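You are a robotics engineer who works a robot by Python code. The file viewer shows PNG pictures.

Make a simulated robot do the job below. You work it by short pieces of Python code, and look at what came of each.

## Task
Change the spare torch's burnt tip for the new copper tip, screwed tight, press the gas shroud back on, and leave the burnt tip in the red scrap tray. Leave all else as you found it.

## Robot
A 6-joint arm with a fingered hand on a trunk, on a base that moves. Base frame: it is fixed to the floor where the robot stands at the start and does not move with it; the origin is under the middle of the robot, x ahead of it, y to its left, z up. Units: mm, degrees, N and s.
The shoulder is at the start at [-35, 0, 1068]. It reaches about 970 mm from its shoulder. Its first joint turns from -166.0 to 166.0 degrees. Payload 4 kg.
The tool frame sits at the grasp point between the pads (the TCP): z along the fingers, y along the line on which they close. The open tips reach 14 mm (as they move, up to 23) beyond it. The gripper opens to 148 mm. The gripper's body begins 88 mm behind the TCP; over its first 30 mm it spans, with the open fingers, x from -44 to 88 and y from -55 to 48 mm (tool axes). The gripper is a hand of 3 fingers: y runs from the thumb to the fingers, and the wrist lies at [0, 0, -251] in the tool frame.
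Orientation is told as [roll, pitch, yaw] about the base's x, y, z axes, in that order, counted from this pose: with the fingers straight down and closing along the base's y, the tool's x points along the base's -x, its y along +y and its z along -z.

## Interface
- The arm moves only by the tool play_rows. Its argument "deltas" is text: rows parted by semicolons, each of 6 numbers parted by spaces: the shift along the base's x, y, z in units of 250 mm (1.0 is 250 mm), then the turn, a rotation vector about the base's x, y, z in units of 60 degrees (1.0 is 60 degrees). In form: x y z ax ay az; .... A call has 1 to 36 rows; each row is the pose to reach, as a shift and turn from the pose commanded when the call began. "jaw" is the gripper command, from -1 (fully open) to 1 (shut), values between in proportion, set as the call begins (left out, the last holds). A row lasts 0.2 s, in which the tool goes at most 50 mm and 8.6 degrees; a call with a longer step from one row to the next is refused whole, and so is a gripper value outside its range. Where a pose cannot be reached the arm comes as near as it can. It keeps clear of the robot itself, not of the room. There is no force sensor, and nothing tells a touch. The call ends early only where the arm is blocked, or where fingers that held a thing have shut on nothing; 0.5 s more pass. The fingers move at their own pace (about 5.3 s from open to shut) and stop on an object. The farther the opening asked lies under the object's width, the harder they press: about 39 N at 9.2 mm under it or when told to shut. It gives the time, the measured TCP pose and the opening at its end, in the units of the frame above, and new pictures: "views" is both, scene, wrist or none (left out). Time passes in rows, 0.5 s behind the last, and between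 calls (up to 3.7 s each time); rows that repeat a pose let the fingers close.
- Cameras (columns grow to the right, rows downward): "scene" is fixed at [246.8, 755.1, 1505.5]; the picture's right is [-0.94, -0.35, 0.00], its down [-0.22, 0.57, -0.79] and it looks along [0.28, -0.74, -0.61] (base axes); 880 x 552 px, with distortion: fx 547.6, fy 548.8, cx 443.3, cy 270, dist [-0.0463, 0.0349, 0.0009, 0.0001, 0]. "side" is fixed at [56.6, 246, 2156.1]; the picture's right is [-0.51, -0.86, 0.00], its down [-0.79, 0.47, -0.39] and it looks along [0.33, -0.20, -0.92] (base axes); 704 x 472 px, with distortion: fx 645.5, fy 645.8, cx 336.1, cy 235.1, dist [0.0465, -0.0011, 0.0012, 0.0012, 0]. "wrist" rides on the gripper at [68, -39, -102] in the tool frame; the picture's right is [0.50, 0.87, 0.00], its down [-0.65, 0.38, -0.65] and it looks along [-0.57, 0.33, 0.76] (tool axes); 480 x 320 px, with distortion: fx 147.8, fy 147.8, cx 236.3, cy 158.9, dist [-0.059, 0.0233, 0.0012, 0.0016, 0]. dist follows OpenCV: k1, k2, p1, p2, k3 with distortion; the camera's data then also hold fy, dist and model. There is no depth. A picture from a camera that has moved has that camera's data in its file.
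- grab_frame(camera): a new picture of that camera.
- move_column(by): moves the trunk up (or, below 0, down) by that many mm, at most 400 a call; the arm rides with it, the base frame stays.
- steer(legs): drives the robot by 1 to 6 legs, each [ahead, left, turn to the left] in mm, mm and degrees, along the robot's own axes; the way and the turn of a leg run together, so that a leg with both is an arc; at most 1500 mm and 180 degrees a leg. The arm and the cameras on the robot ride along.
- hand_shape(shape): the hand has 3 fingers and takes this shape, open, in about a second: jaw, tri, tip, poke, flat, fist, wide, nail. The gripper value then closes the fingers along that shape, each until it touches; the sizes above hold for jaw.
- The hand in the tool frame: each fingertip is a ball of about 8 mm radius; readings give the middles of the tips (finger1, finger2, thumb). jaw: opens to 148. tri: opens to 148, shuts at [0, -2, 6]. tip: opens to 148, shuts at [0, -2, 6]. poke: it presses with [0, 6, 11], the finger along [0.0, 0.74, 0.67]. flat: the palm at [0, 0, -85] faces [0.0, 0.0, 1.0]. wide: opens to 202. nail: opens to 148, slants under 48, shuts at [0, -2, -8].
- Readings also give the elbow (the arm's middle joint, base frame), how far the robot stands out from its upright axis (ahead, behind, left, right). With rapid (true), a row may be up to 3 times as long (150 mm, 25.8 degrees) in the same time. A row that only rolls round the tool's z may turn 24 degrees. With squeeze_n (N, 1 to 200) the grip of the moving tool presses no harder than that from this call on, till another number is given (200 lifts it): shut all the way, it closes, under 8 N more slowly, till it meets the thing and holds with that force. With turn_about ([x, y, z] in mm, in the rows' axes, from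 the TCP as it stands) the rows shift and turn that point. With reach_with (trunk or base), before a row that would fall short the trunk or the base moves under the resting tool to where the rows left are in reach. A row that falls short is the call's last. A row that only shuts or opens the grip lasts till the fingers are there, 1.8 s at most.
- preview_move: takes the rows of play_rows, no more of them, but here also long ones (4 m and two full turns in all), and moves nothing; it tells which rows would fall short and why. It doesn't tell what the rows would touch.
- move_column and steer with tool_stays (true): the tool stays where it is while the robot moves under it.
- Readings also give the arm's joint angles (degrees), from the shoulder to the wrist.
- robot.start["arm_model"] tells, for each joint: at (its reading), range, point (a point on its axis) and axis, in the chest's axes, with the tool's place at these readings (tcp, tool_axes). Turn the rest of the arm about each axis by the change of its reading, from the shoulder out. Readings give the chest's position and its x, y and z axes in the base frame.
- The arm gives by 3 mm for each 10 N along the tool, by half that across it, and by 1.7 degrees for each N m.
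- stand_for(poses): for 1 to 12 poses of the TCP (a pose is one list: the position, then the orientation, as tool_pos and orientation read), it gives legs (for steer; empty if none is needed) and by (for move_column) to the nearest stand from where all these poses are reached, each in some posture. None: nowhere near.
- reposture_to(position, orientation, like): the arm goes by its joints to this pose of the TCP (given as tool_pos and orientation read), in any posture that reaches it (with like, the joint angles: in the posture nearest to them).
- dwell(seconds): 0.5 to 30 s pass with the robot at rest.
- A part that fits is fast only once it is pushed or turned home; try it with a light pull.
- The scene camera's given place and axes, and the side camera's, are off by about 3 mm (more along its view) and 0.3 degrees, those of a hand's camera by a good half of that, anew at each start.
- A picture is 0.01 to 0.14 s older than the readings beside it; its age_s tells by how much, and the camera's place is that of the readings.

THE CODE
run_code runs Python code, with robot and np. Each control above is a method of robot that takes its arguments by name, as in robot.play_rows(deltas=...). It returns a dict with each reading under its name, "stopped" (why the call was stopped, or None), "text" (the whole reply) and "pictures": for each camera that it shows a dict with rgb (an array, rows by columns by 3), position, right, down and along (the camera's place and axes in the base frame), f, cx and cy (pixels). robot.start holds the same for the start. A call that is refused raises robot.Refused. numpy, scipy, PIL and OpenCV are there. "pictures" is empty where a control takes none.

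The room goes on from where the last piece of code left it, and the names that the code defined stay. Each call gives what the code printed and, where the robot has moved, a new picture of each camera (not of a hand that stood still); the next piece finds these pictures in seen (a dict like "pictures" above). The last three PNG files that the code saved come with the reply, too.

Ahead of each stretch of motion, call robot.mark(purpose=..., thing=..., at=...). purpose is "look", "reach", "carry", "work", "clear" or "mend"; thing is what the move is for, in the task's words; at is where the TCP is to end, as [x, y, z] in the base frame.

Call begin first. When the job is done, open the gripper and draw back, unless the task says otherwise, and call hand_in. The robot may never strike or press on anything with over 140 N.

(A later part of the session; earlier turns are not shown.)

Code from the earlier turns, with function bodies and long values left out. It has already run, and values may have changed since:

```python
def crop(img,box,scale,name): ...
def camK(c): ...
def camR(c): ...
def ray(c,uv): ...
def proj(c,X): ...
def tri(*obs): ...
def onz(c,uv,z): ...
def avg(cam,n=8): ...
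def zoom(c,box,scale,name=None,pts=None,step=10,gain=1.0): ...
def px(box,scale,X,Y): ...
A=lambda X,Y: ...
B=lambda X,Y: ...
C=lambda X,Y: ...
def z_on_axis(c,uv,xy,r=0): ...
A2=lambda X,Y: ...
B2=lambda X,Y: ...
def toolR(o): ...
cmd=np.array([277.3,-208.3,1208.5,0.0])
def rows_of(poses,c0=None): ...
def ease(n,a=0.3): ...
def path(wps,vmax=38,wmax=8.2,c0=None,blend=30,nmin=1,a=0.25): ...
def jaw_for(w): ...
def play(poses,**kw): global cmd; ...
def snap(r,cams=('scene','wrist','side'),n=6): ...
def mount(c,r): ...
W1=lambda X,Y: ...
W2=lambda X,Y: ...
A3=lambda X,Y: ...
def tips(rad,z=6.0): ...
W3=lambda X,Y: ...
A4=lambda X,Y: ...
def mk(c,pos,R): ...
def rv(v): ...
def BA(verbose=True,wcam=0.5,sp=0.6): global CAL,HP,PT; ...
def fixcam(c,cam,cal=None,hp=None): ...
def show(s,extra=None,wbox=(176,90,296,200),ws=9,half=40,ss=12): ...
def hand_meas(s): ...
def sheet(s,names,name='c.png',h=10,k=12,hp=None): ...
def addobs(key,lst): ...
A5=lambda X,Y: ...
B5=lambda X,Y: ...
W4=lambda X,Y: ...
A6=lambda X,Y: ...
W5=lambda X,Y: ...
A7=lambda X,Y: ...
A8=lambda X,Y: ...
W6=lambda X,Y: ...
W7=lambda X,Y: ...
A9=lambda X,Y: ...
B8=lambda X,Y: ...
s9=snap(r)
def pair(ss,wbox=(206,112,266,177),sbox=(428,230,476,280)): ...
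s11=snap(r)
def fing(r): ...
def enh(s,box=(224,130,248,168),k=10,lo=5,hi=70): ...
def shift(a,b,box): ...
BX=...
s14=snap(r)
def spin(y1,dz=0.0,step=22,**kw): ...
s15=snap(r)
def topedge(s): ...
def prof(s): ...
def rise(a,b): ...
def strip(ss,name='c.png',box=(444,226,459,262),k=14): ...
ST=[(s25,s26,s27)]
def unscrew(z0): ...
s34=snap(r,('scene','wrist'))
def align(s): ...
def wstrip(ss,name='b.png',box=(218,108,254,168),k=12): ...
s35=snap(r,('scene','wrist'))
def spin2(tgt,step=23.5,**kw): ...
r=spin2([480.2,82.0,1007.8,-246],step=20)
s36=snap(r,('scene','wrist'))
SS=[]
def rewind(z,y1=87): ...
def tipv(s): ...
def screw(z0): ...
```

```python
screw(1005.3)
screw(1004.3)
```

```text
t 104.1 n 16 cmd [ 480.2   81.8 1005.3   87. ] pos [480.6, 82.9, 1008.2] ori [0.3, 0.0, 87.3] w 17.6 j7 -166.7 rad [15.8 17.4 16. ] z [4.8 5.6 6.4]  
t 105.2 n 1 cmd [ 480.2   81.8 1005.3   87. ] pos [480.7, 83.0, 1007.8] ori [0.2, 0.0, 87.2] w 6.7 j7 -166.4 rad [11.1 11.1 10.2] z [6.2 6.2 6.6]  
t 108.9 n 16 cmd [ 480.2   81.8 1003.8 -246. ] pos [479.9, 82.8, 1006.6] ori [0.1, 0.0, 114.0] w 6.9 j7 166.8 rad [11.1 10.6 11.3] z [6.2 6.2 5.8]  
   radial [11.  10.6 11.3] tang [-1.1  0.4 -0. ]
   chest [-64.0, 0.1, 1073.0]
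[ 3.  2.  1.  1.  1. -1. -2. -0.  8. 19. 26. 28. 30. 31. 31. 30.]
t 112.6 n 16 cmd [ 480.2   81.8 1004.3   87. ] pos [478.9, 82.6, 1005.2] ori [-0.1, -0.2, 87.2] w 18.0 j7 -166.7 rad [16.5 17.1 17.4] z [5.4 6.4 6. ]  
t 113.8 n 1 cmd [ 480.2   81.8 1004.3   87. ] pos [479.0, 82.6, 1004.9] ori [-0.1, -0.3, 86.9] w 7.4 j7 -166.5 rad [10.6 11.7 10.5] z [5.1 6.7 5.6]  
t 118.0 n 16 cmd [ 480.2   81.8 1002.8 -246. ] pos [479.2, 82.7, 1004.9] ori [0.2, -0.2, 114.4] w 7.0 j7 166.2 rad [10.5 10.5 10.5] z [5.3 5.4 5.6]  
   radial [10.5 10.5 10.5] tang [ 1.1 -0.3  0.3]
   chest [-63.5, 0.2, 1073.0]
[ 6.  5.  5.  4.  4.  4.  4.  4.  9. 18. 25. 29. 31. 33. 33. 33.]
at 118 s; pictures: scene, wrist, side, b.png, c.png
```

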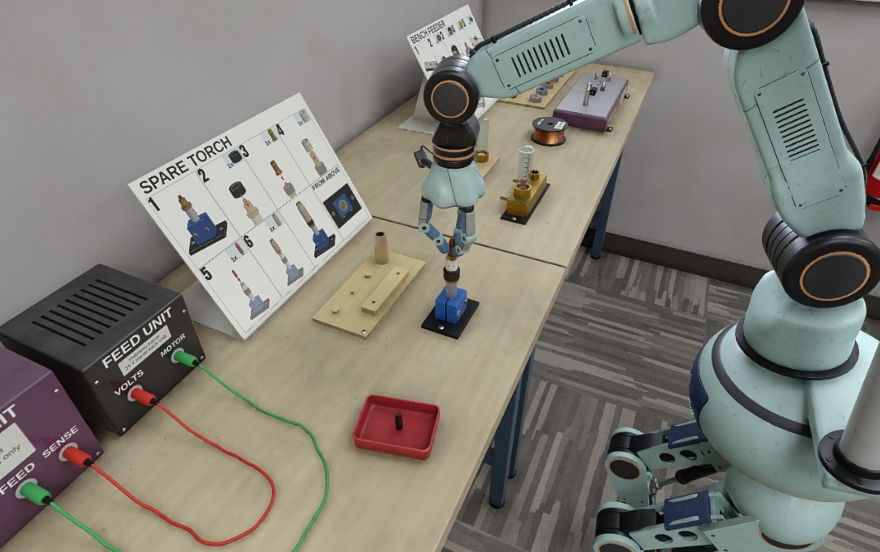

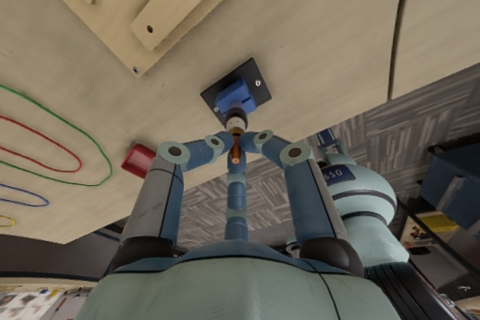

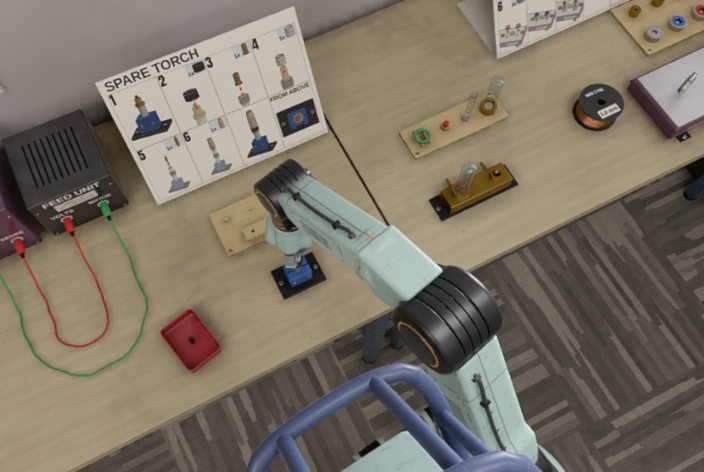

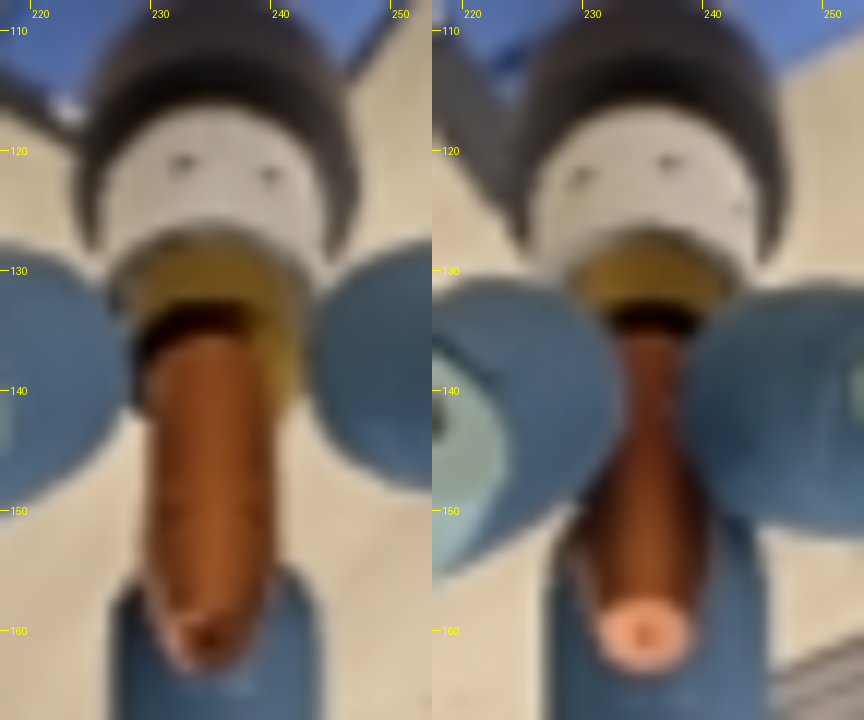

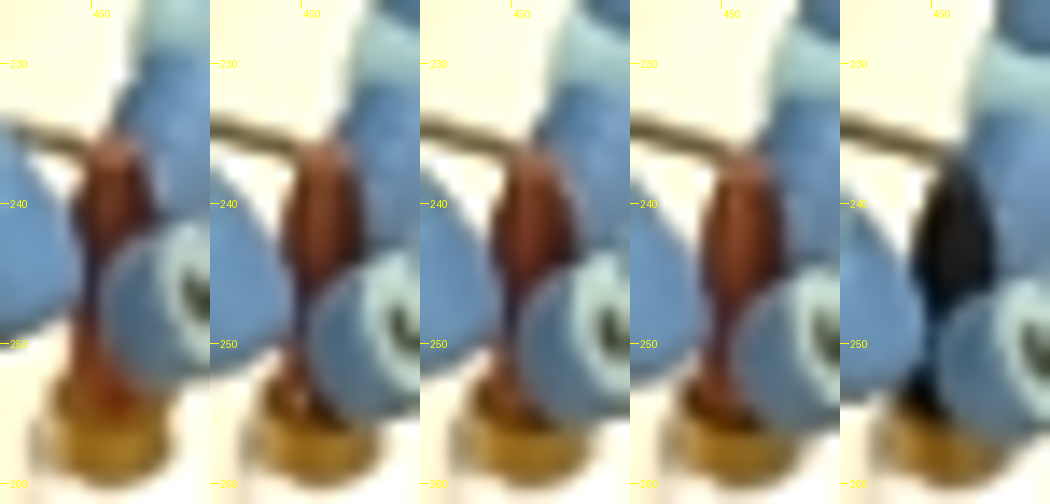

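```python
screw(1003.4)
```

```text
t 122.2 n 16 cmd [ 480.2   81.8 1003.4   87. ] pos [479.3, 82.9, 1004.5] ori [0.3, -0.2, 86.9] w 16.8 j7 -166.5 rad [15.7 17.  16.8] z [6.6 6.2 6.4]  
t 123.5 n 1 cmd [ 480.2   81.8 1003.4   87. ] pos [479.3, 83.0, 1004.0] ori [0.3, -0.2, 86.9] w 7.0 j7 -166.5 rad [11.5 10.8 11.1] z [6.2 5.6 6.4]  
t 127.1 n 16 cmd [ 480.2   81.8 1001.9 -246. ] pos [479.6, 83.5, 1003.9] ori [0.1, -0.2, 114.0] w 6.4 j7 166.4 rad [10.5 10.9 11.1] z [5.3 6.4 6.4]  
   radial [10.5 10.9 11.1] tang [-0.6  0.6  0.2]
   chest [-64.0, 0.1, 1073.0]
[ 6.  5.  4.  3.  2.  2.  2.  2.  4. 12. 21. 27. 29. 30. 30. 30.]
at 127 s; pictures: scene, wrist, side, b.png, c.png
```

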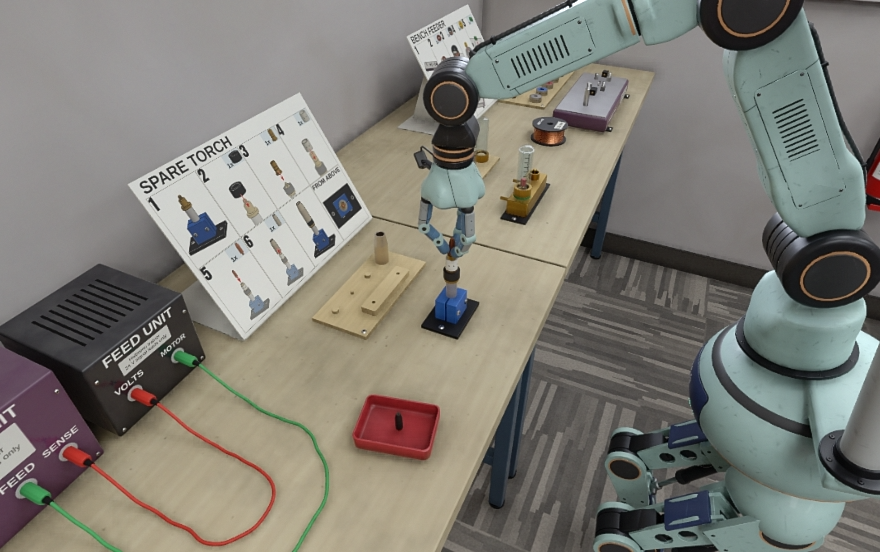

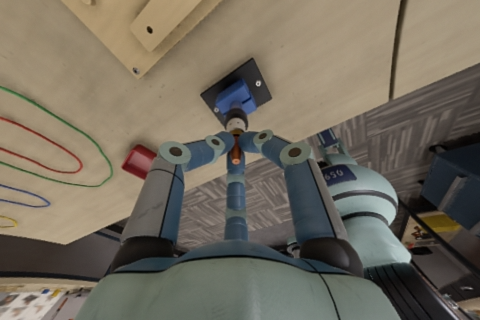

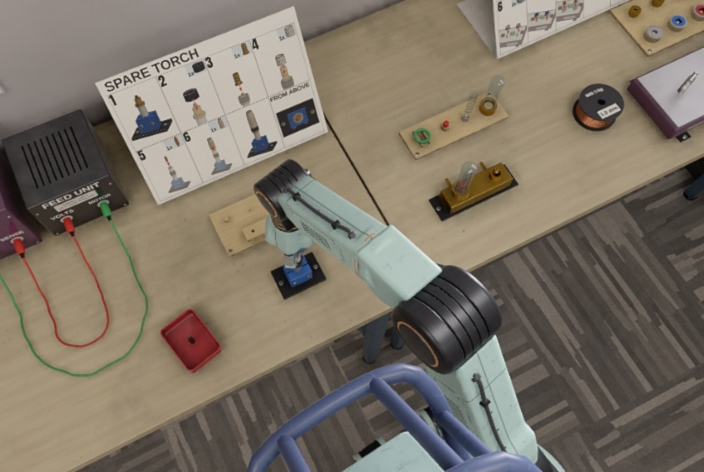

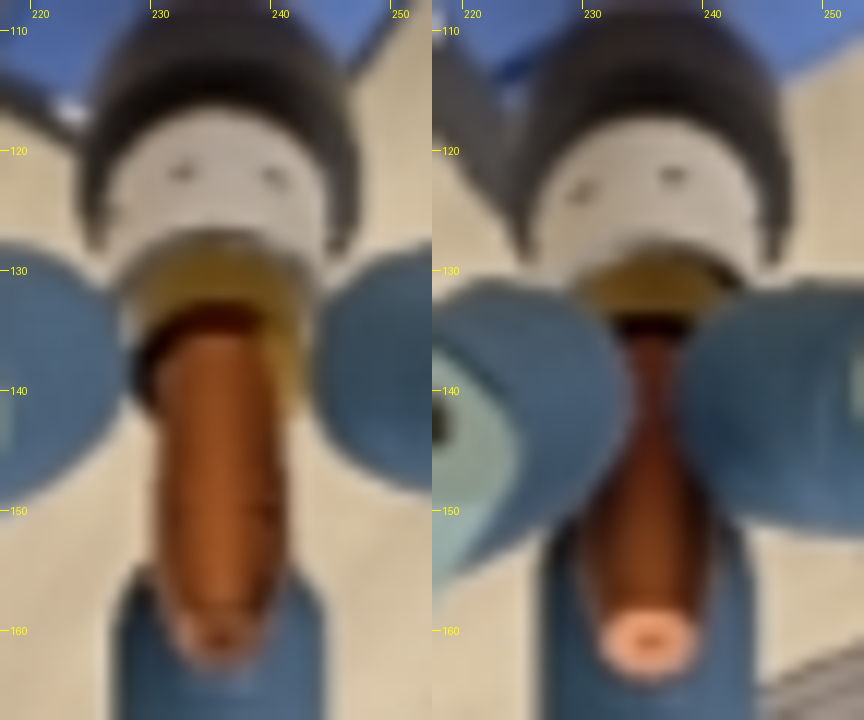

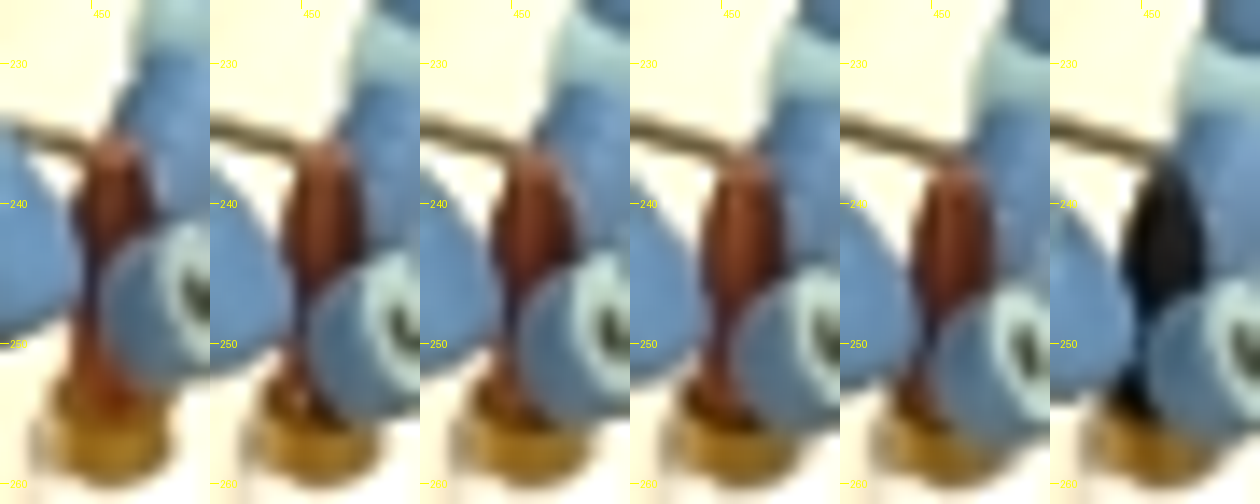

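```python
robot.mark(purpose='work',thing='new copper tip',at=[480,82,1001.5])
r=rewind(1002.4); a=snap(r,('scene','wrist'))
r=play([cmd.copy()],jaw=1,squeeze_n=8); b6=snap(r,('scene','wrist'))
r=spin2([480.2,81.8,1001.6,-100]); c6=snap(r,('scene','wrist'))
def twist(a,b): print({k:shift(a['wrist'],b['wrist'],BX[k]) for k in('f1 dist','th dist','f2')},'ring',shift(a['wrist'],b['wrist'],(226,110,245,121)))
twist(b6,c6); print(tipv(c6))
wstrip([b6,c6]); strip([s35,c6,s14,s15],box=(436,226,466,266),k=12)
```

```text
t 130.8 n 16 cmd [ 480.2   81.8 1002.4   87. ] pos [480.1, 83.3, 1004.3] ori [0.0, 0.0, 87.3] w 18.5 j7 -166.7 rad [17.1 16.5 16.7] z [6.2 6.1 5.9]  
t 132.1 n 1 cmd [ 480.2   81.8 1002.4   87. ] pos [481.2, 81.9, 1003.5] ori [0.0, 0.0, 87.2] w 7.5 j7 -166.6 rad [10.5 11.6  9.6] z [4.8 5.1 5.2]  
t 134.6 n 10 cmd [ 480.2   81.8 1001.6 -100. ] pos [479.6, 82.8, 1002.9] ori [0.2, 0.0, -100.0] w 7.3 j7 20.8 rad [11.8 11.6 10.5] z [5.2 5.1 5.7]  
   radial [11.8 11.6 10.5] tang [-0.4  0.3  0.2]
   chest [-64.1, 0.3, 1073.0]
{'f1 dist': (array([ 0.22, -0.48]), 0.97), 'th dist': (array([-0.12, -0.19]), 0.98), 'f2': (array([ 0.91, -0.16]), 0.81)} ring (array([ 0.11, -0.17]), 0.94)
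[-22. -22. -22. -22. -23. -25. -26. -25. -21. -11.   4.  17.  25.  29.  30.  30.]
at 135 s; pictures: scene, wrist, side, b.png, c.png
```

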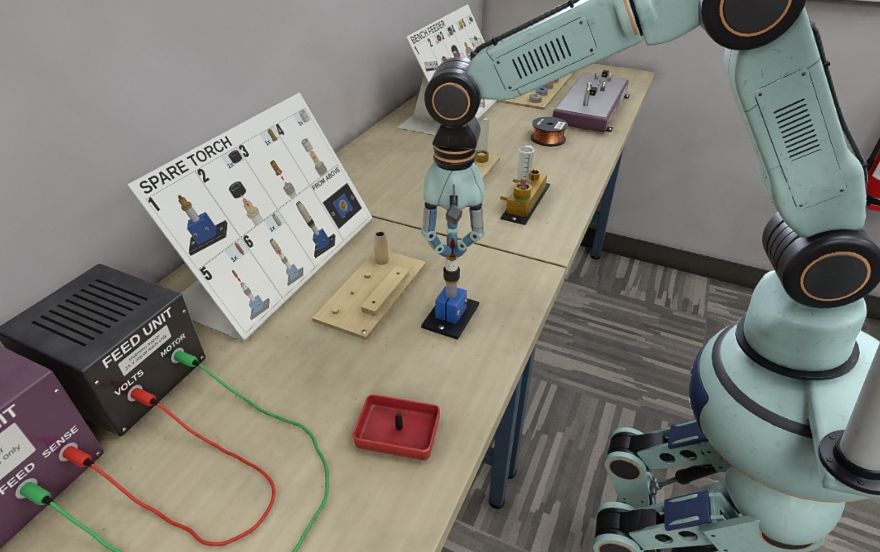

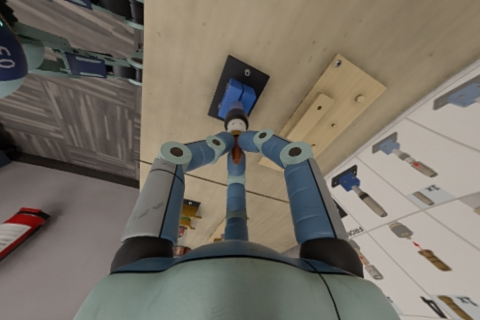

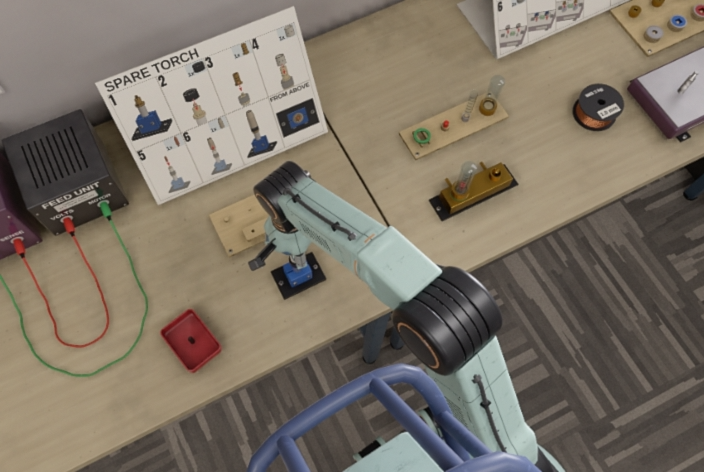

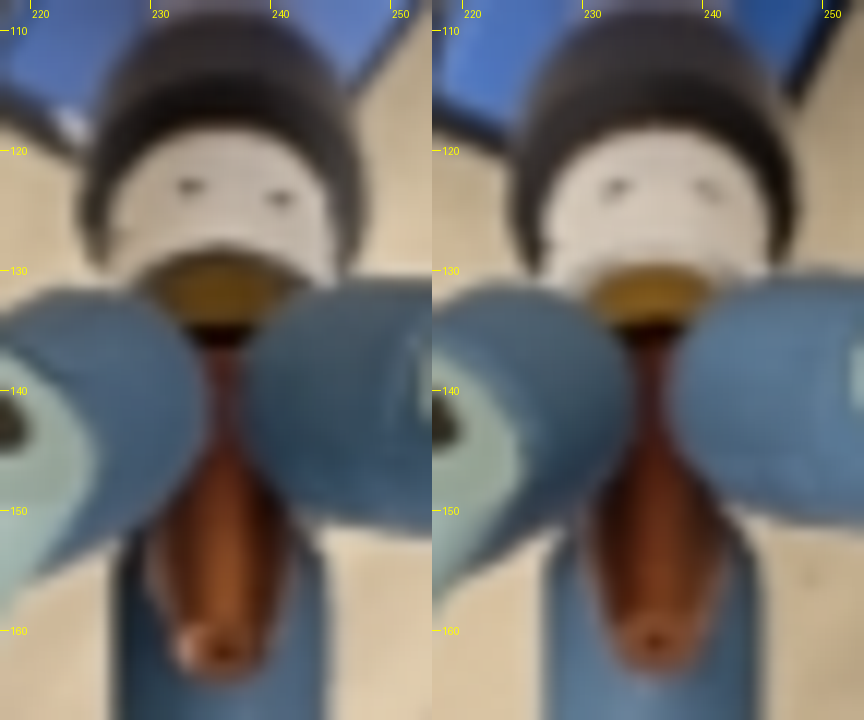

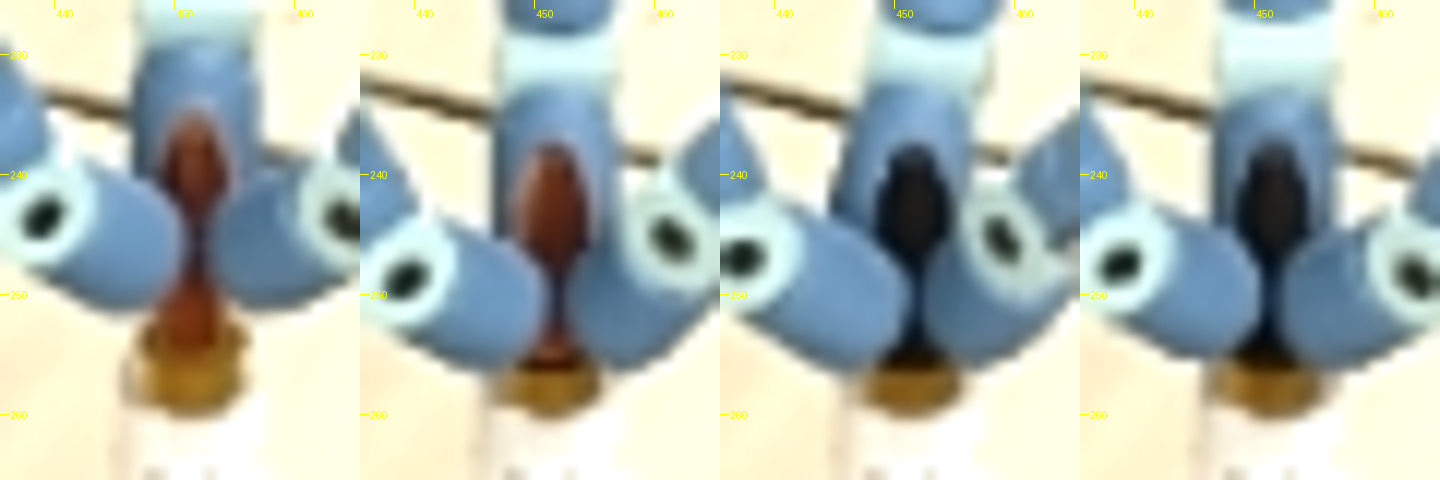

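```python
r=spin2([480.2,81.8,1001.4,-170],step=18); c7=snap(r,('scene','wrist'))
twist(c6,c7)
wstrip([c6,c7],box=(208,108,268,178),k=10)
```

```text
t 136.3 n 6 cmd [ 480.2   81.8 1001.4 -170. ] pos [479.4, 84.8, 1002.7] ori [-0.1, -0.1, -170.1] w 6.1 j7 90.8 rad [10.5 11.6 10.5] z [5.2 5.1 5.7]  
   radial [10.1 11.6 10.5] tang [-2.9  0.3  0.2]
   chest [-64.0, 0.5, 1073.0]
{'f1 dist': (array([-1.73, -1.35]), 0.98), 'th dist': (array([0.38, 0.27]), 0.96), 'f2': (array([0.12, 0.17]), 0.96)} ring (array([0.48, 0.19]), 0.94)
at 136 s; pictures: scene, wrist, side, b.png
```

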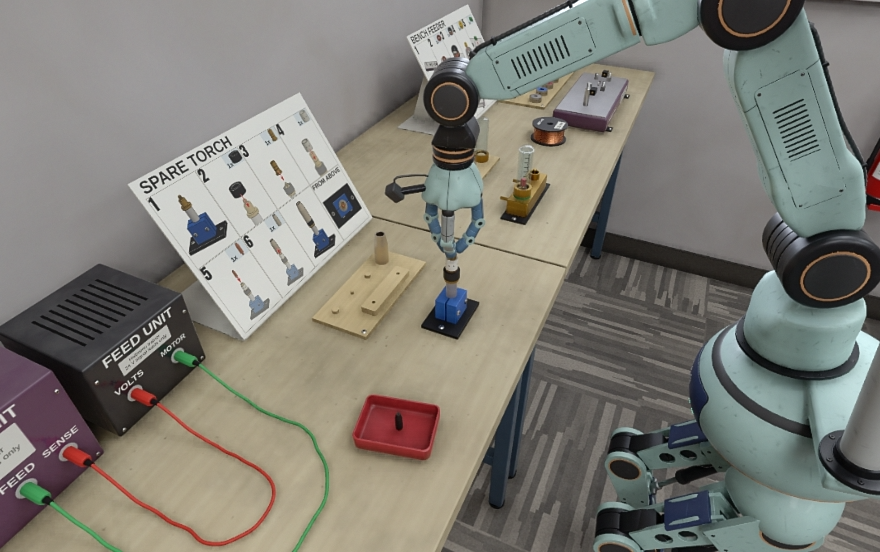

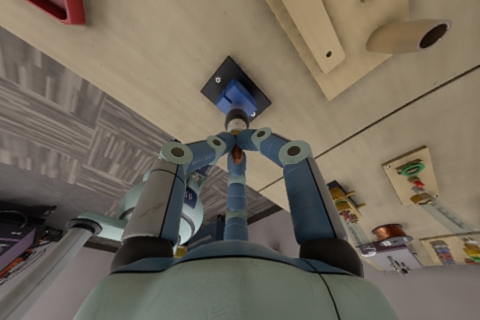

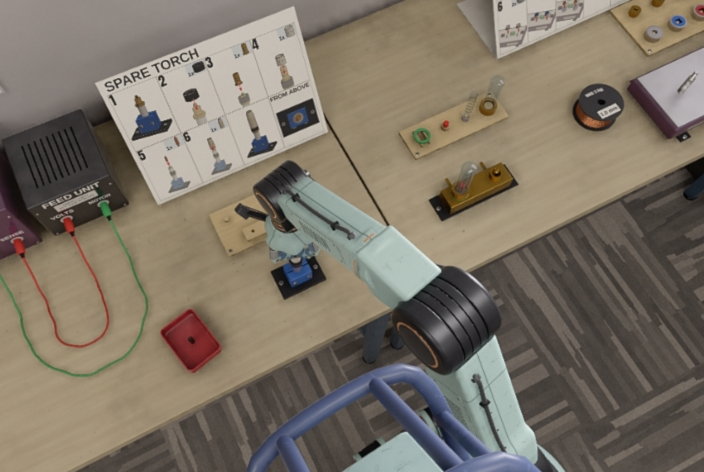

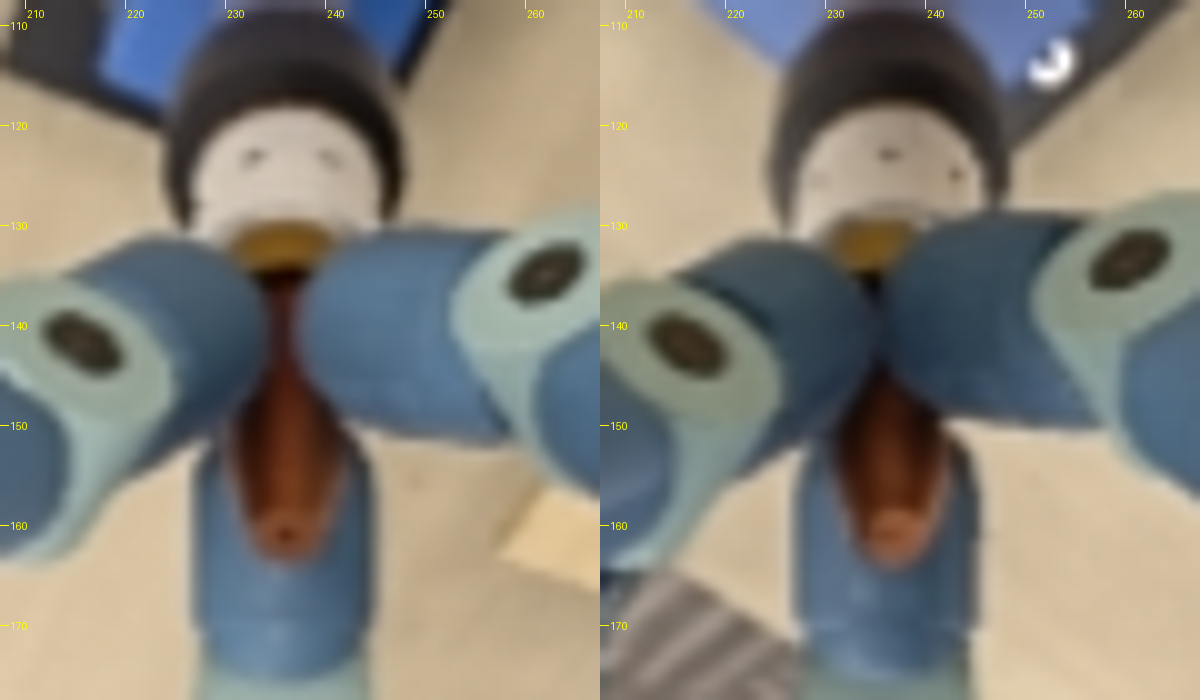

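```python
r=spin2([480.2,81.8,1001.4,-205],step=12,squeeze_n=16); c8=snap(r,('scene','wrist'))
twist(c6,c8); print(tipv(c8))
wstrip([c7,c8],box=(208,108,268,178),k=10); strip([c6,c8,s14],box=(436,226,466,266),k=14)
```

```text
t 137.9 n 5 cmd [ 480.2   81.8 1001.4 -205. ] pos [481.5, 84.0, 1003.4] ori [0.0, -0.3, 155.1] w 6.7 j7 125.5 rad [ 9.4 11.5  9.2] z [4.6 5.2 5.6]  
   radial [ 8.9 11.3  9.2] tang [-3.  -1.6  0.3]
   chest [-64.7, 1.1, 1073.4]
{'f1 dist': (array([-2.44, -1.25]), 0.98), 'th dist': (array([1.02, 0.73]), 0.96), 'f2': (array([-0.33,  0.32]), 0.71)} ring (array([0.48, 0.45]), 0.91)
[ 1. -1. -2. -4. -5. -5. -5. -4. -2.  5. 16. 25. 29. 32. 32. 32.]
at 138 s; pictures: scene, wrist, side, b.png, c.png
```

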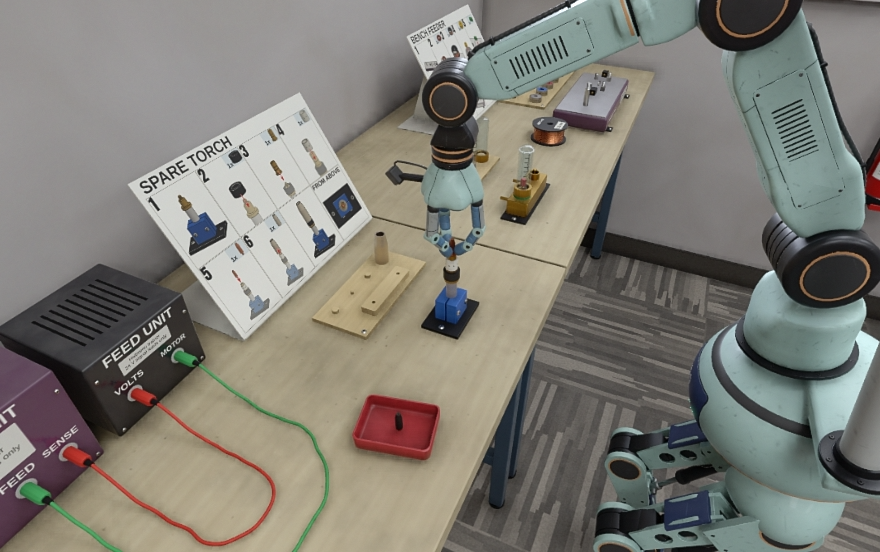

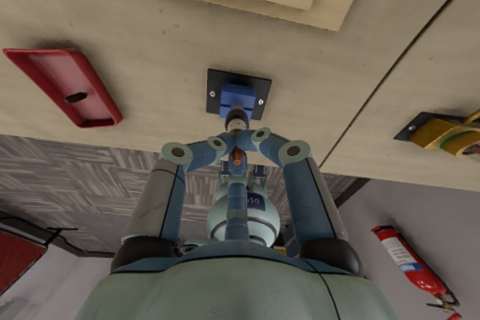

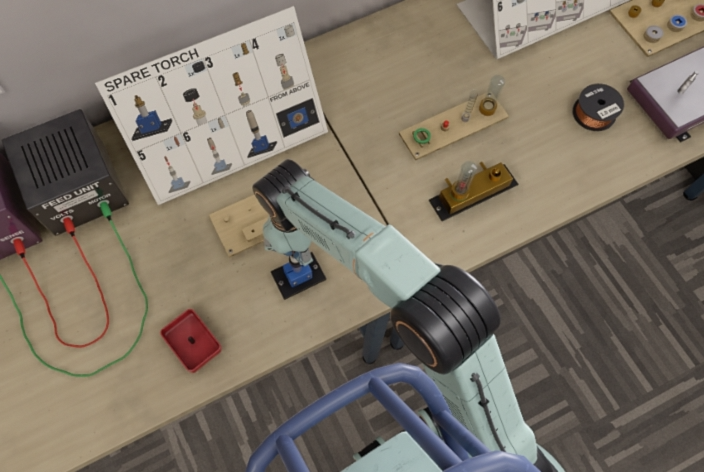

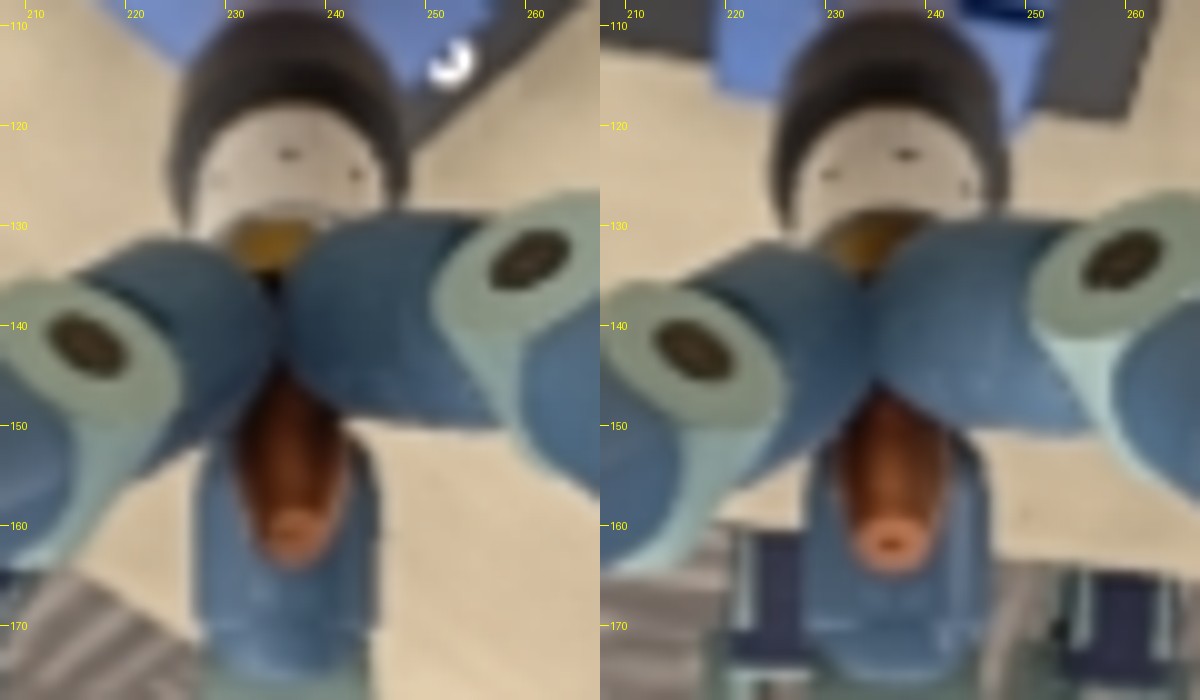

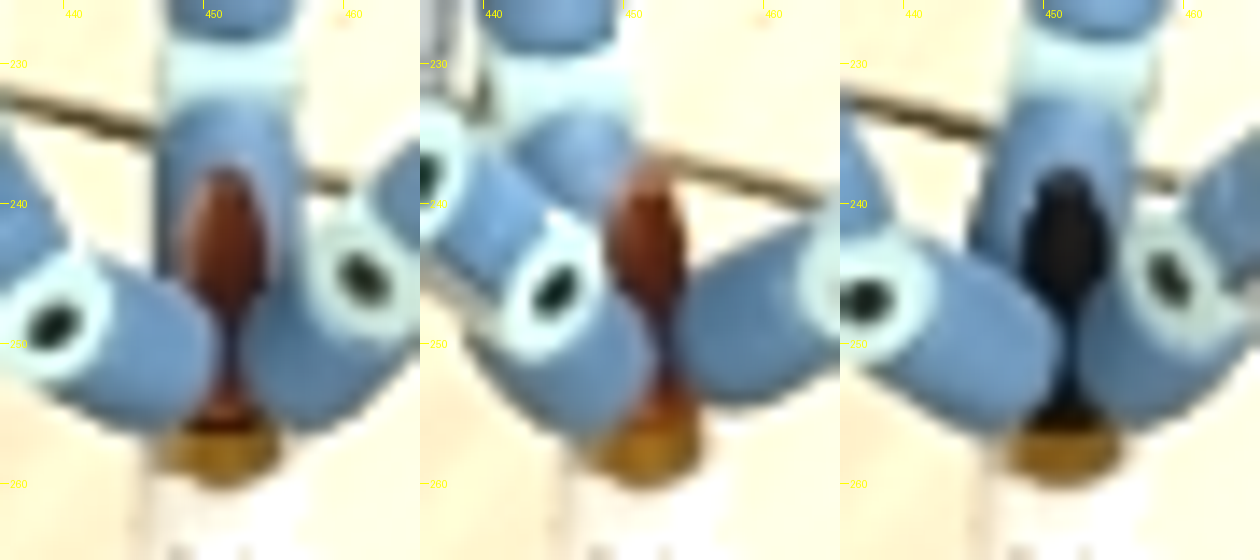

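```python
r=spin2([480.2,81.8,1001.4,-246],step=12); c9=snap(r,('scene','wrist'))
twist(c6,c9); print(tipv(c9)); print(tipv(SS[-1][2]))
wstrip([c8,c9],box=(208,108,268,178),k=10); strip([SS[-1][2],c9,s9],box=(436,226,466,266),k=14)
```

```text
t 139.3 n 5 cmd [ 480.2   81.8 1001.4 -246. ] pos [482.4, 82.7, 1001.5] ori [0.0, 0.1, 113.7] w 5.9 j7 166.8 rad [ 7.1 12.3  7.8] z [4.6 5.3 4.9]  
   radial [ 5.8 12.   7.8] tang [-4.1 -2.6 -0.1]
   chest [-64.5, -0.2, 1073.0]
{'f1 dist': (array([-6.41,  0.3 ]), 0.98), 'th dist': (array([1.67, 1.25]), 0.97), 'f2': (array([-3.86,  0.71]), 0.67)} ring (array([-0.7 ,  2.07]), 0.91)
[-14. -17. -18. -19. -21. -22. -23. -23. -19.  -8.   7.  19.  26.  30.  33.  34.]
[ 6.  5.  4.  3.  2.  2.  2.  2.  4. 12. 21. 27. 29. 30. 30. 30.]
at 139 s; pictures: scene, wrist, side, b.png, c.png
```

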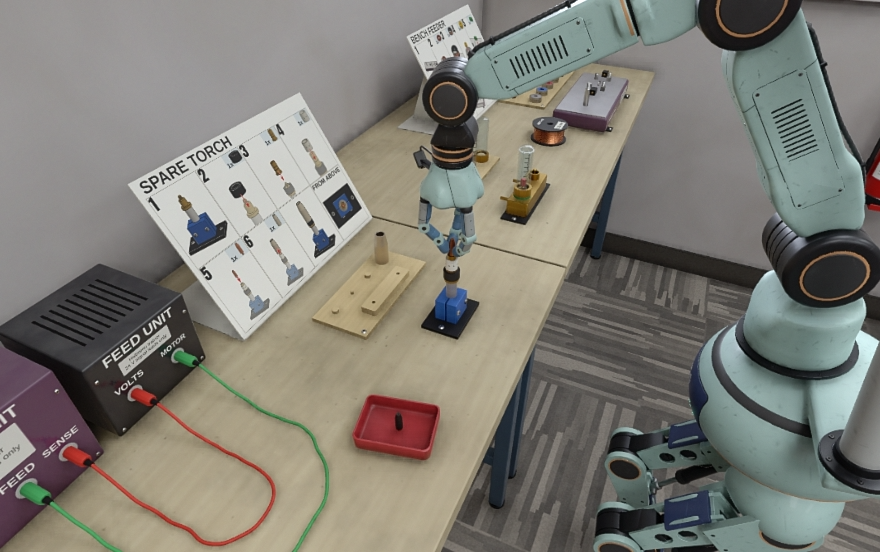

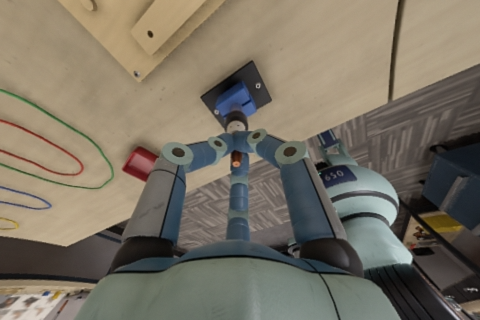

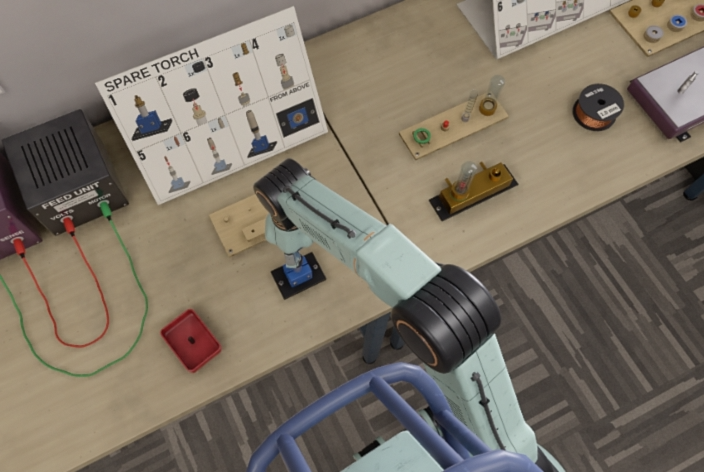

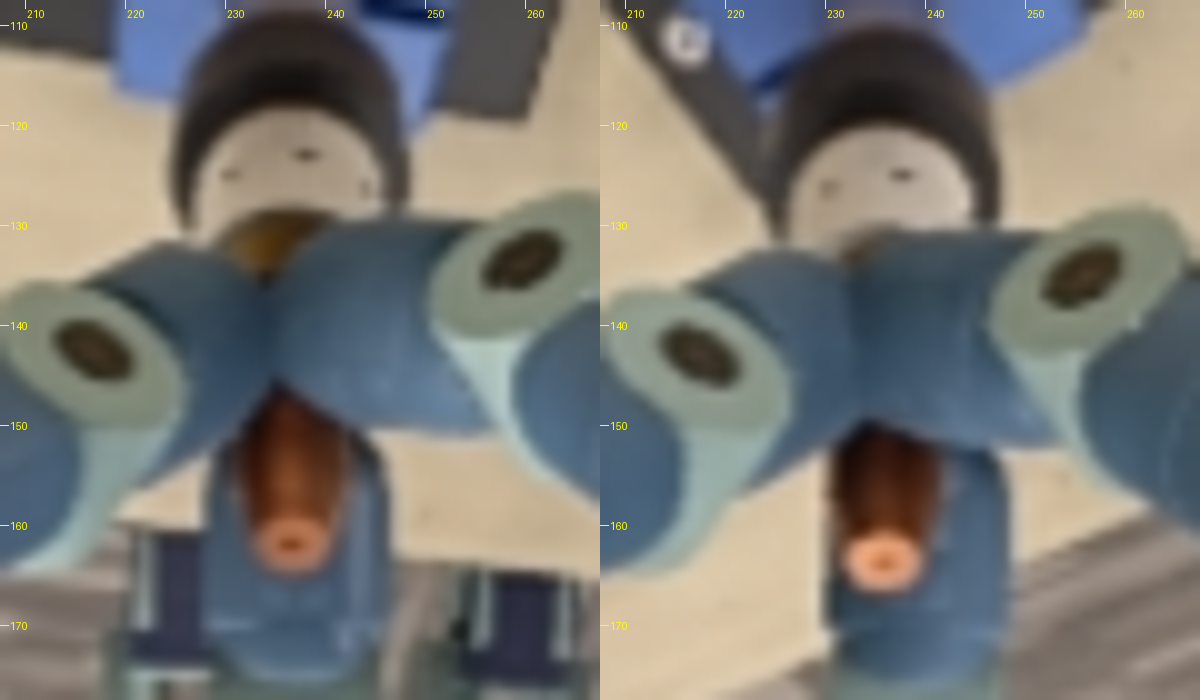

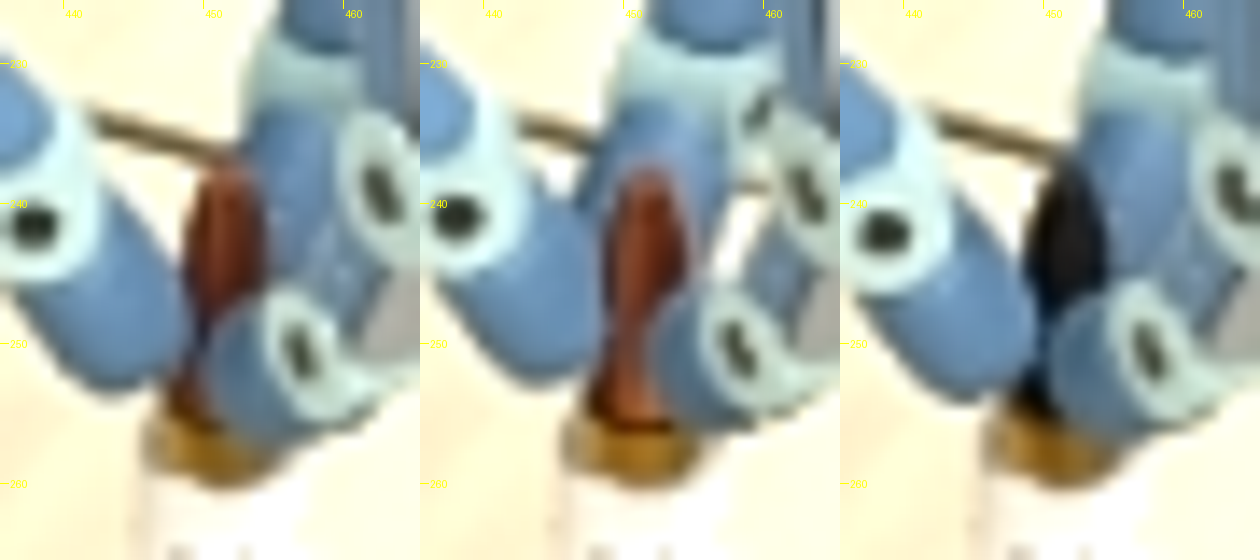

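```python
robot.mark(purpose='work',thing='new copper tip',at=[480,82,1001.4])
c=cmd.copy(); tgt=np.array([480.2,81.5,1001.4,-146])
r=play([c+(tgt-c)*k for k in np.cumsum([1,4,12,22,22,22,12,5])/100],jaw=jaw_for(18)); fing(r)
d0=snap(r,('scene','wrist'))
r=play([cmd.copy()],jaw=1,squeeze_n=39); rad,tan=fing(r)
d1=snap(r,('scene','wrist'))
if np.abs(tan).max()<2:
    r=play([[480.2,81.5,1001.4,y] for y in (-156,-170,-182)]); fing(r); print(r['chest position'])
    d2=snap(r,('scene','wrist'))
    robot.mark(purpose='clear',thing='new copper tip',at=[480,81.5,1001.4])
    r=play([cmd.copy()],jaw=jaw_for(20)); fing(r); print(r['chest position'])
    d3=snap(r,('scene','wrist'))
    twist(d1,d2)
    wstrip([d1,d2,d3],box=(208,108,268,178),k=8); strip([d0,d2,d3,s11],box=(436,226,466,266),k=12)
else:
    wstrip([d0,d1],box=(208,108,268,178),k=8)
```

```text
t 141.4 n 8 cmd [ 480.2   81.5 1001.4 -146. ] pos [479.6, 83.6, 1002.4] ori [0.1, -0.1, -145.8] w 19.2 j7 66.7 rad [16.9 15.9 16.6] z [6.3 6.2 5.5]  
   radial [16.8 15.9 16.6] tang [ 0.8  0.3 -0.1]
t 143.1 n 1 cmd [ 480.2   81.5 1001.4 -146. ] pos [480.0, 83.9, 1001.5] ori [0.1, -0.1, -145.9] w 7.9 j7 66.7 rad [ 9.2  9.3 10. ] z [5.1 4.7 4.9]  
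   radial [ 9.2  9.2 10. ] tang [-0.9 -1.5 -0. ]
t 144.2 n 3 cmd [ 480.2   81.5 1001.4 -182. ] pos [478.2, 82.7, 1001.6] ori [-0.1, -0.2, 177.8] w 7.6 j7 102.9 rad [ 9.8  7.7 10. ] z [5.7 3.5 4.1]  
   radial [ 9.   6.4 10. ] tang [-3.9 -4.3 -0. ]
[-64.9, 0.0, 1073.0]
t 146.0 n 1 cmd [ 480.2   81.5 1001.4 -182. ] pos [479.3, 83.2, 1003.2] ori [0.2, -0.2, 178.0] w 20.3 j7 102.7 rad [18.  18.1 18.6] z [6.2 6.5 6.1]  
   radial [18.  18.1 18.6] tang [-0.   0.4  0.1]
[-65.0, 0.0, 1073.0]
{'f1 dist': (array([-1.65, -3.54]), 0.98), 'th dist': (array([0.01, 0.19]), 0.97), 'f2': (array([ 2.68, -0.72]), 0.84)} ring (array([ 0.52, -1.06]), 0.96)
at 146 s; pictures: scene, wrist, side, b.png, c.png
```

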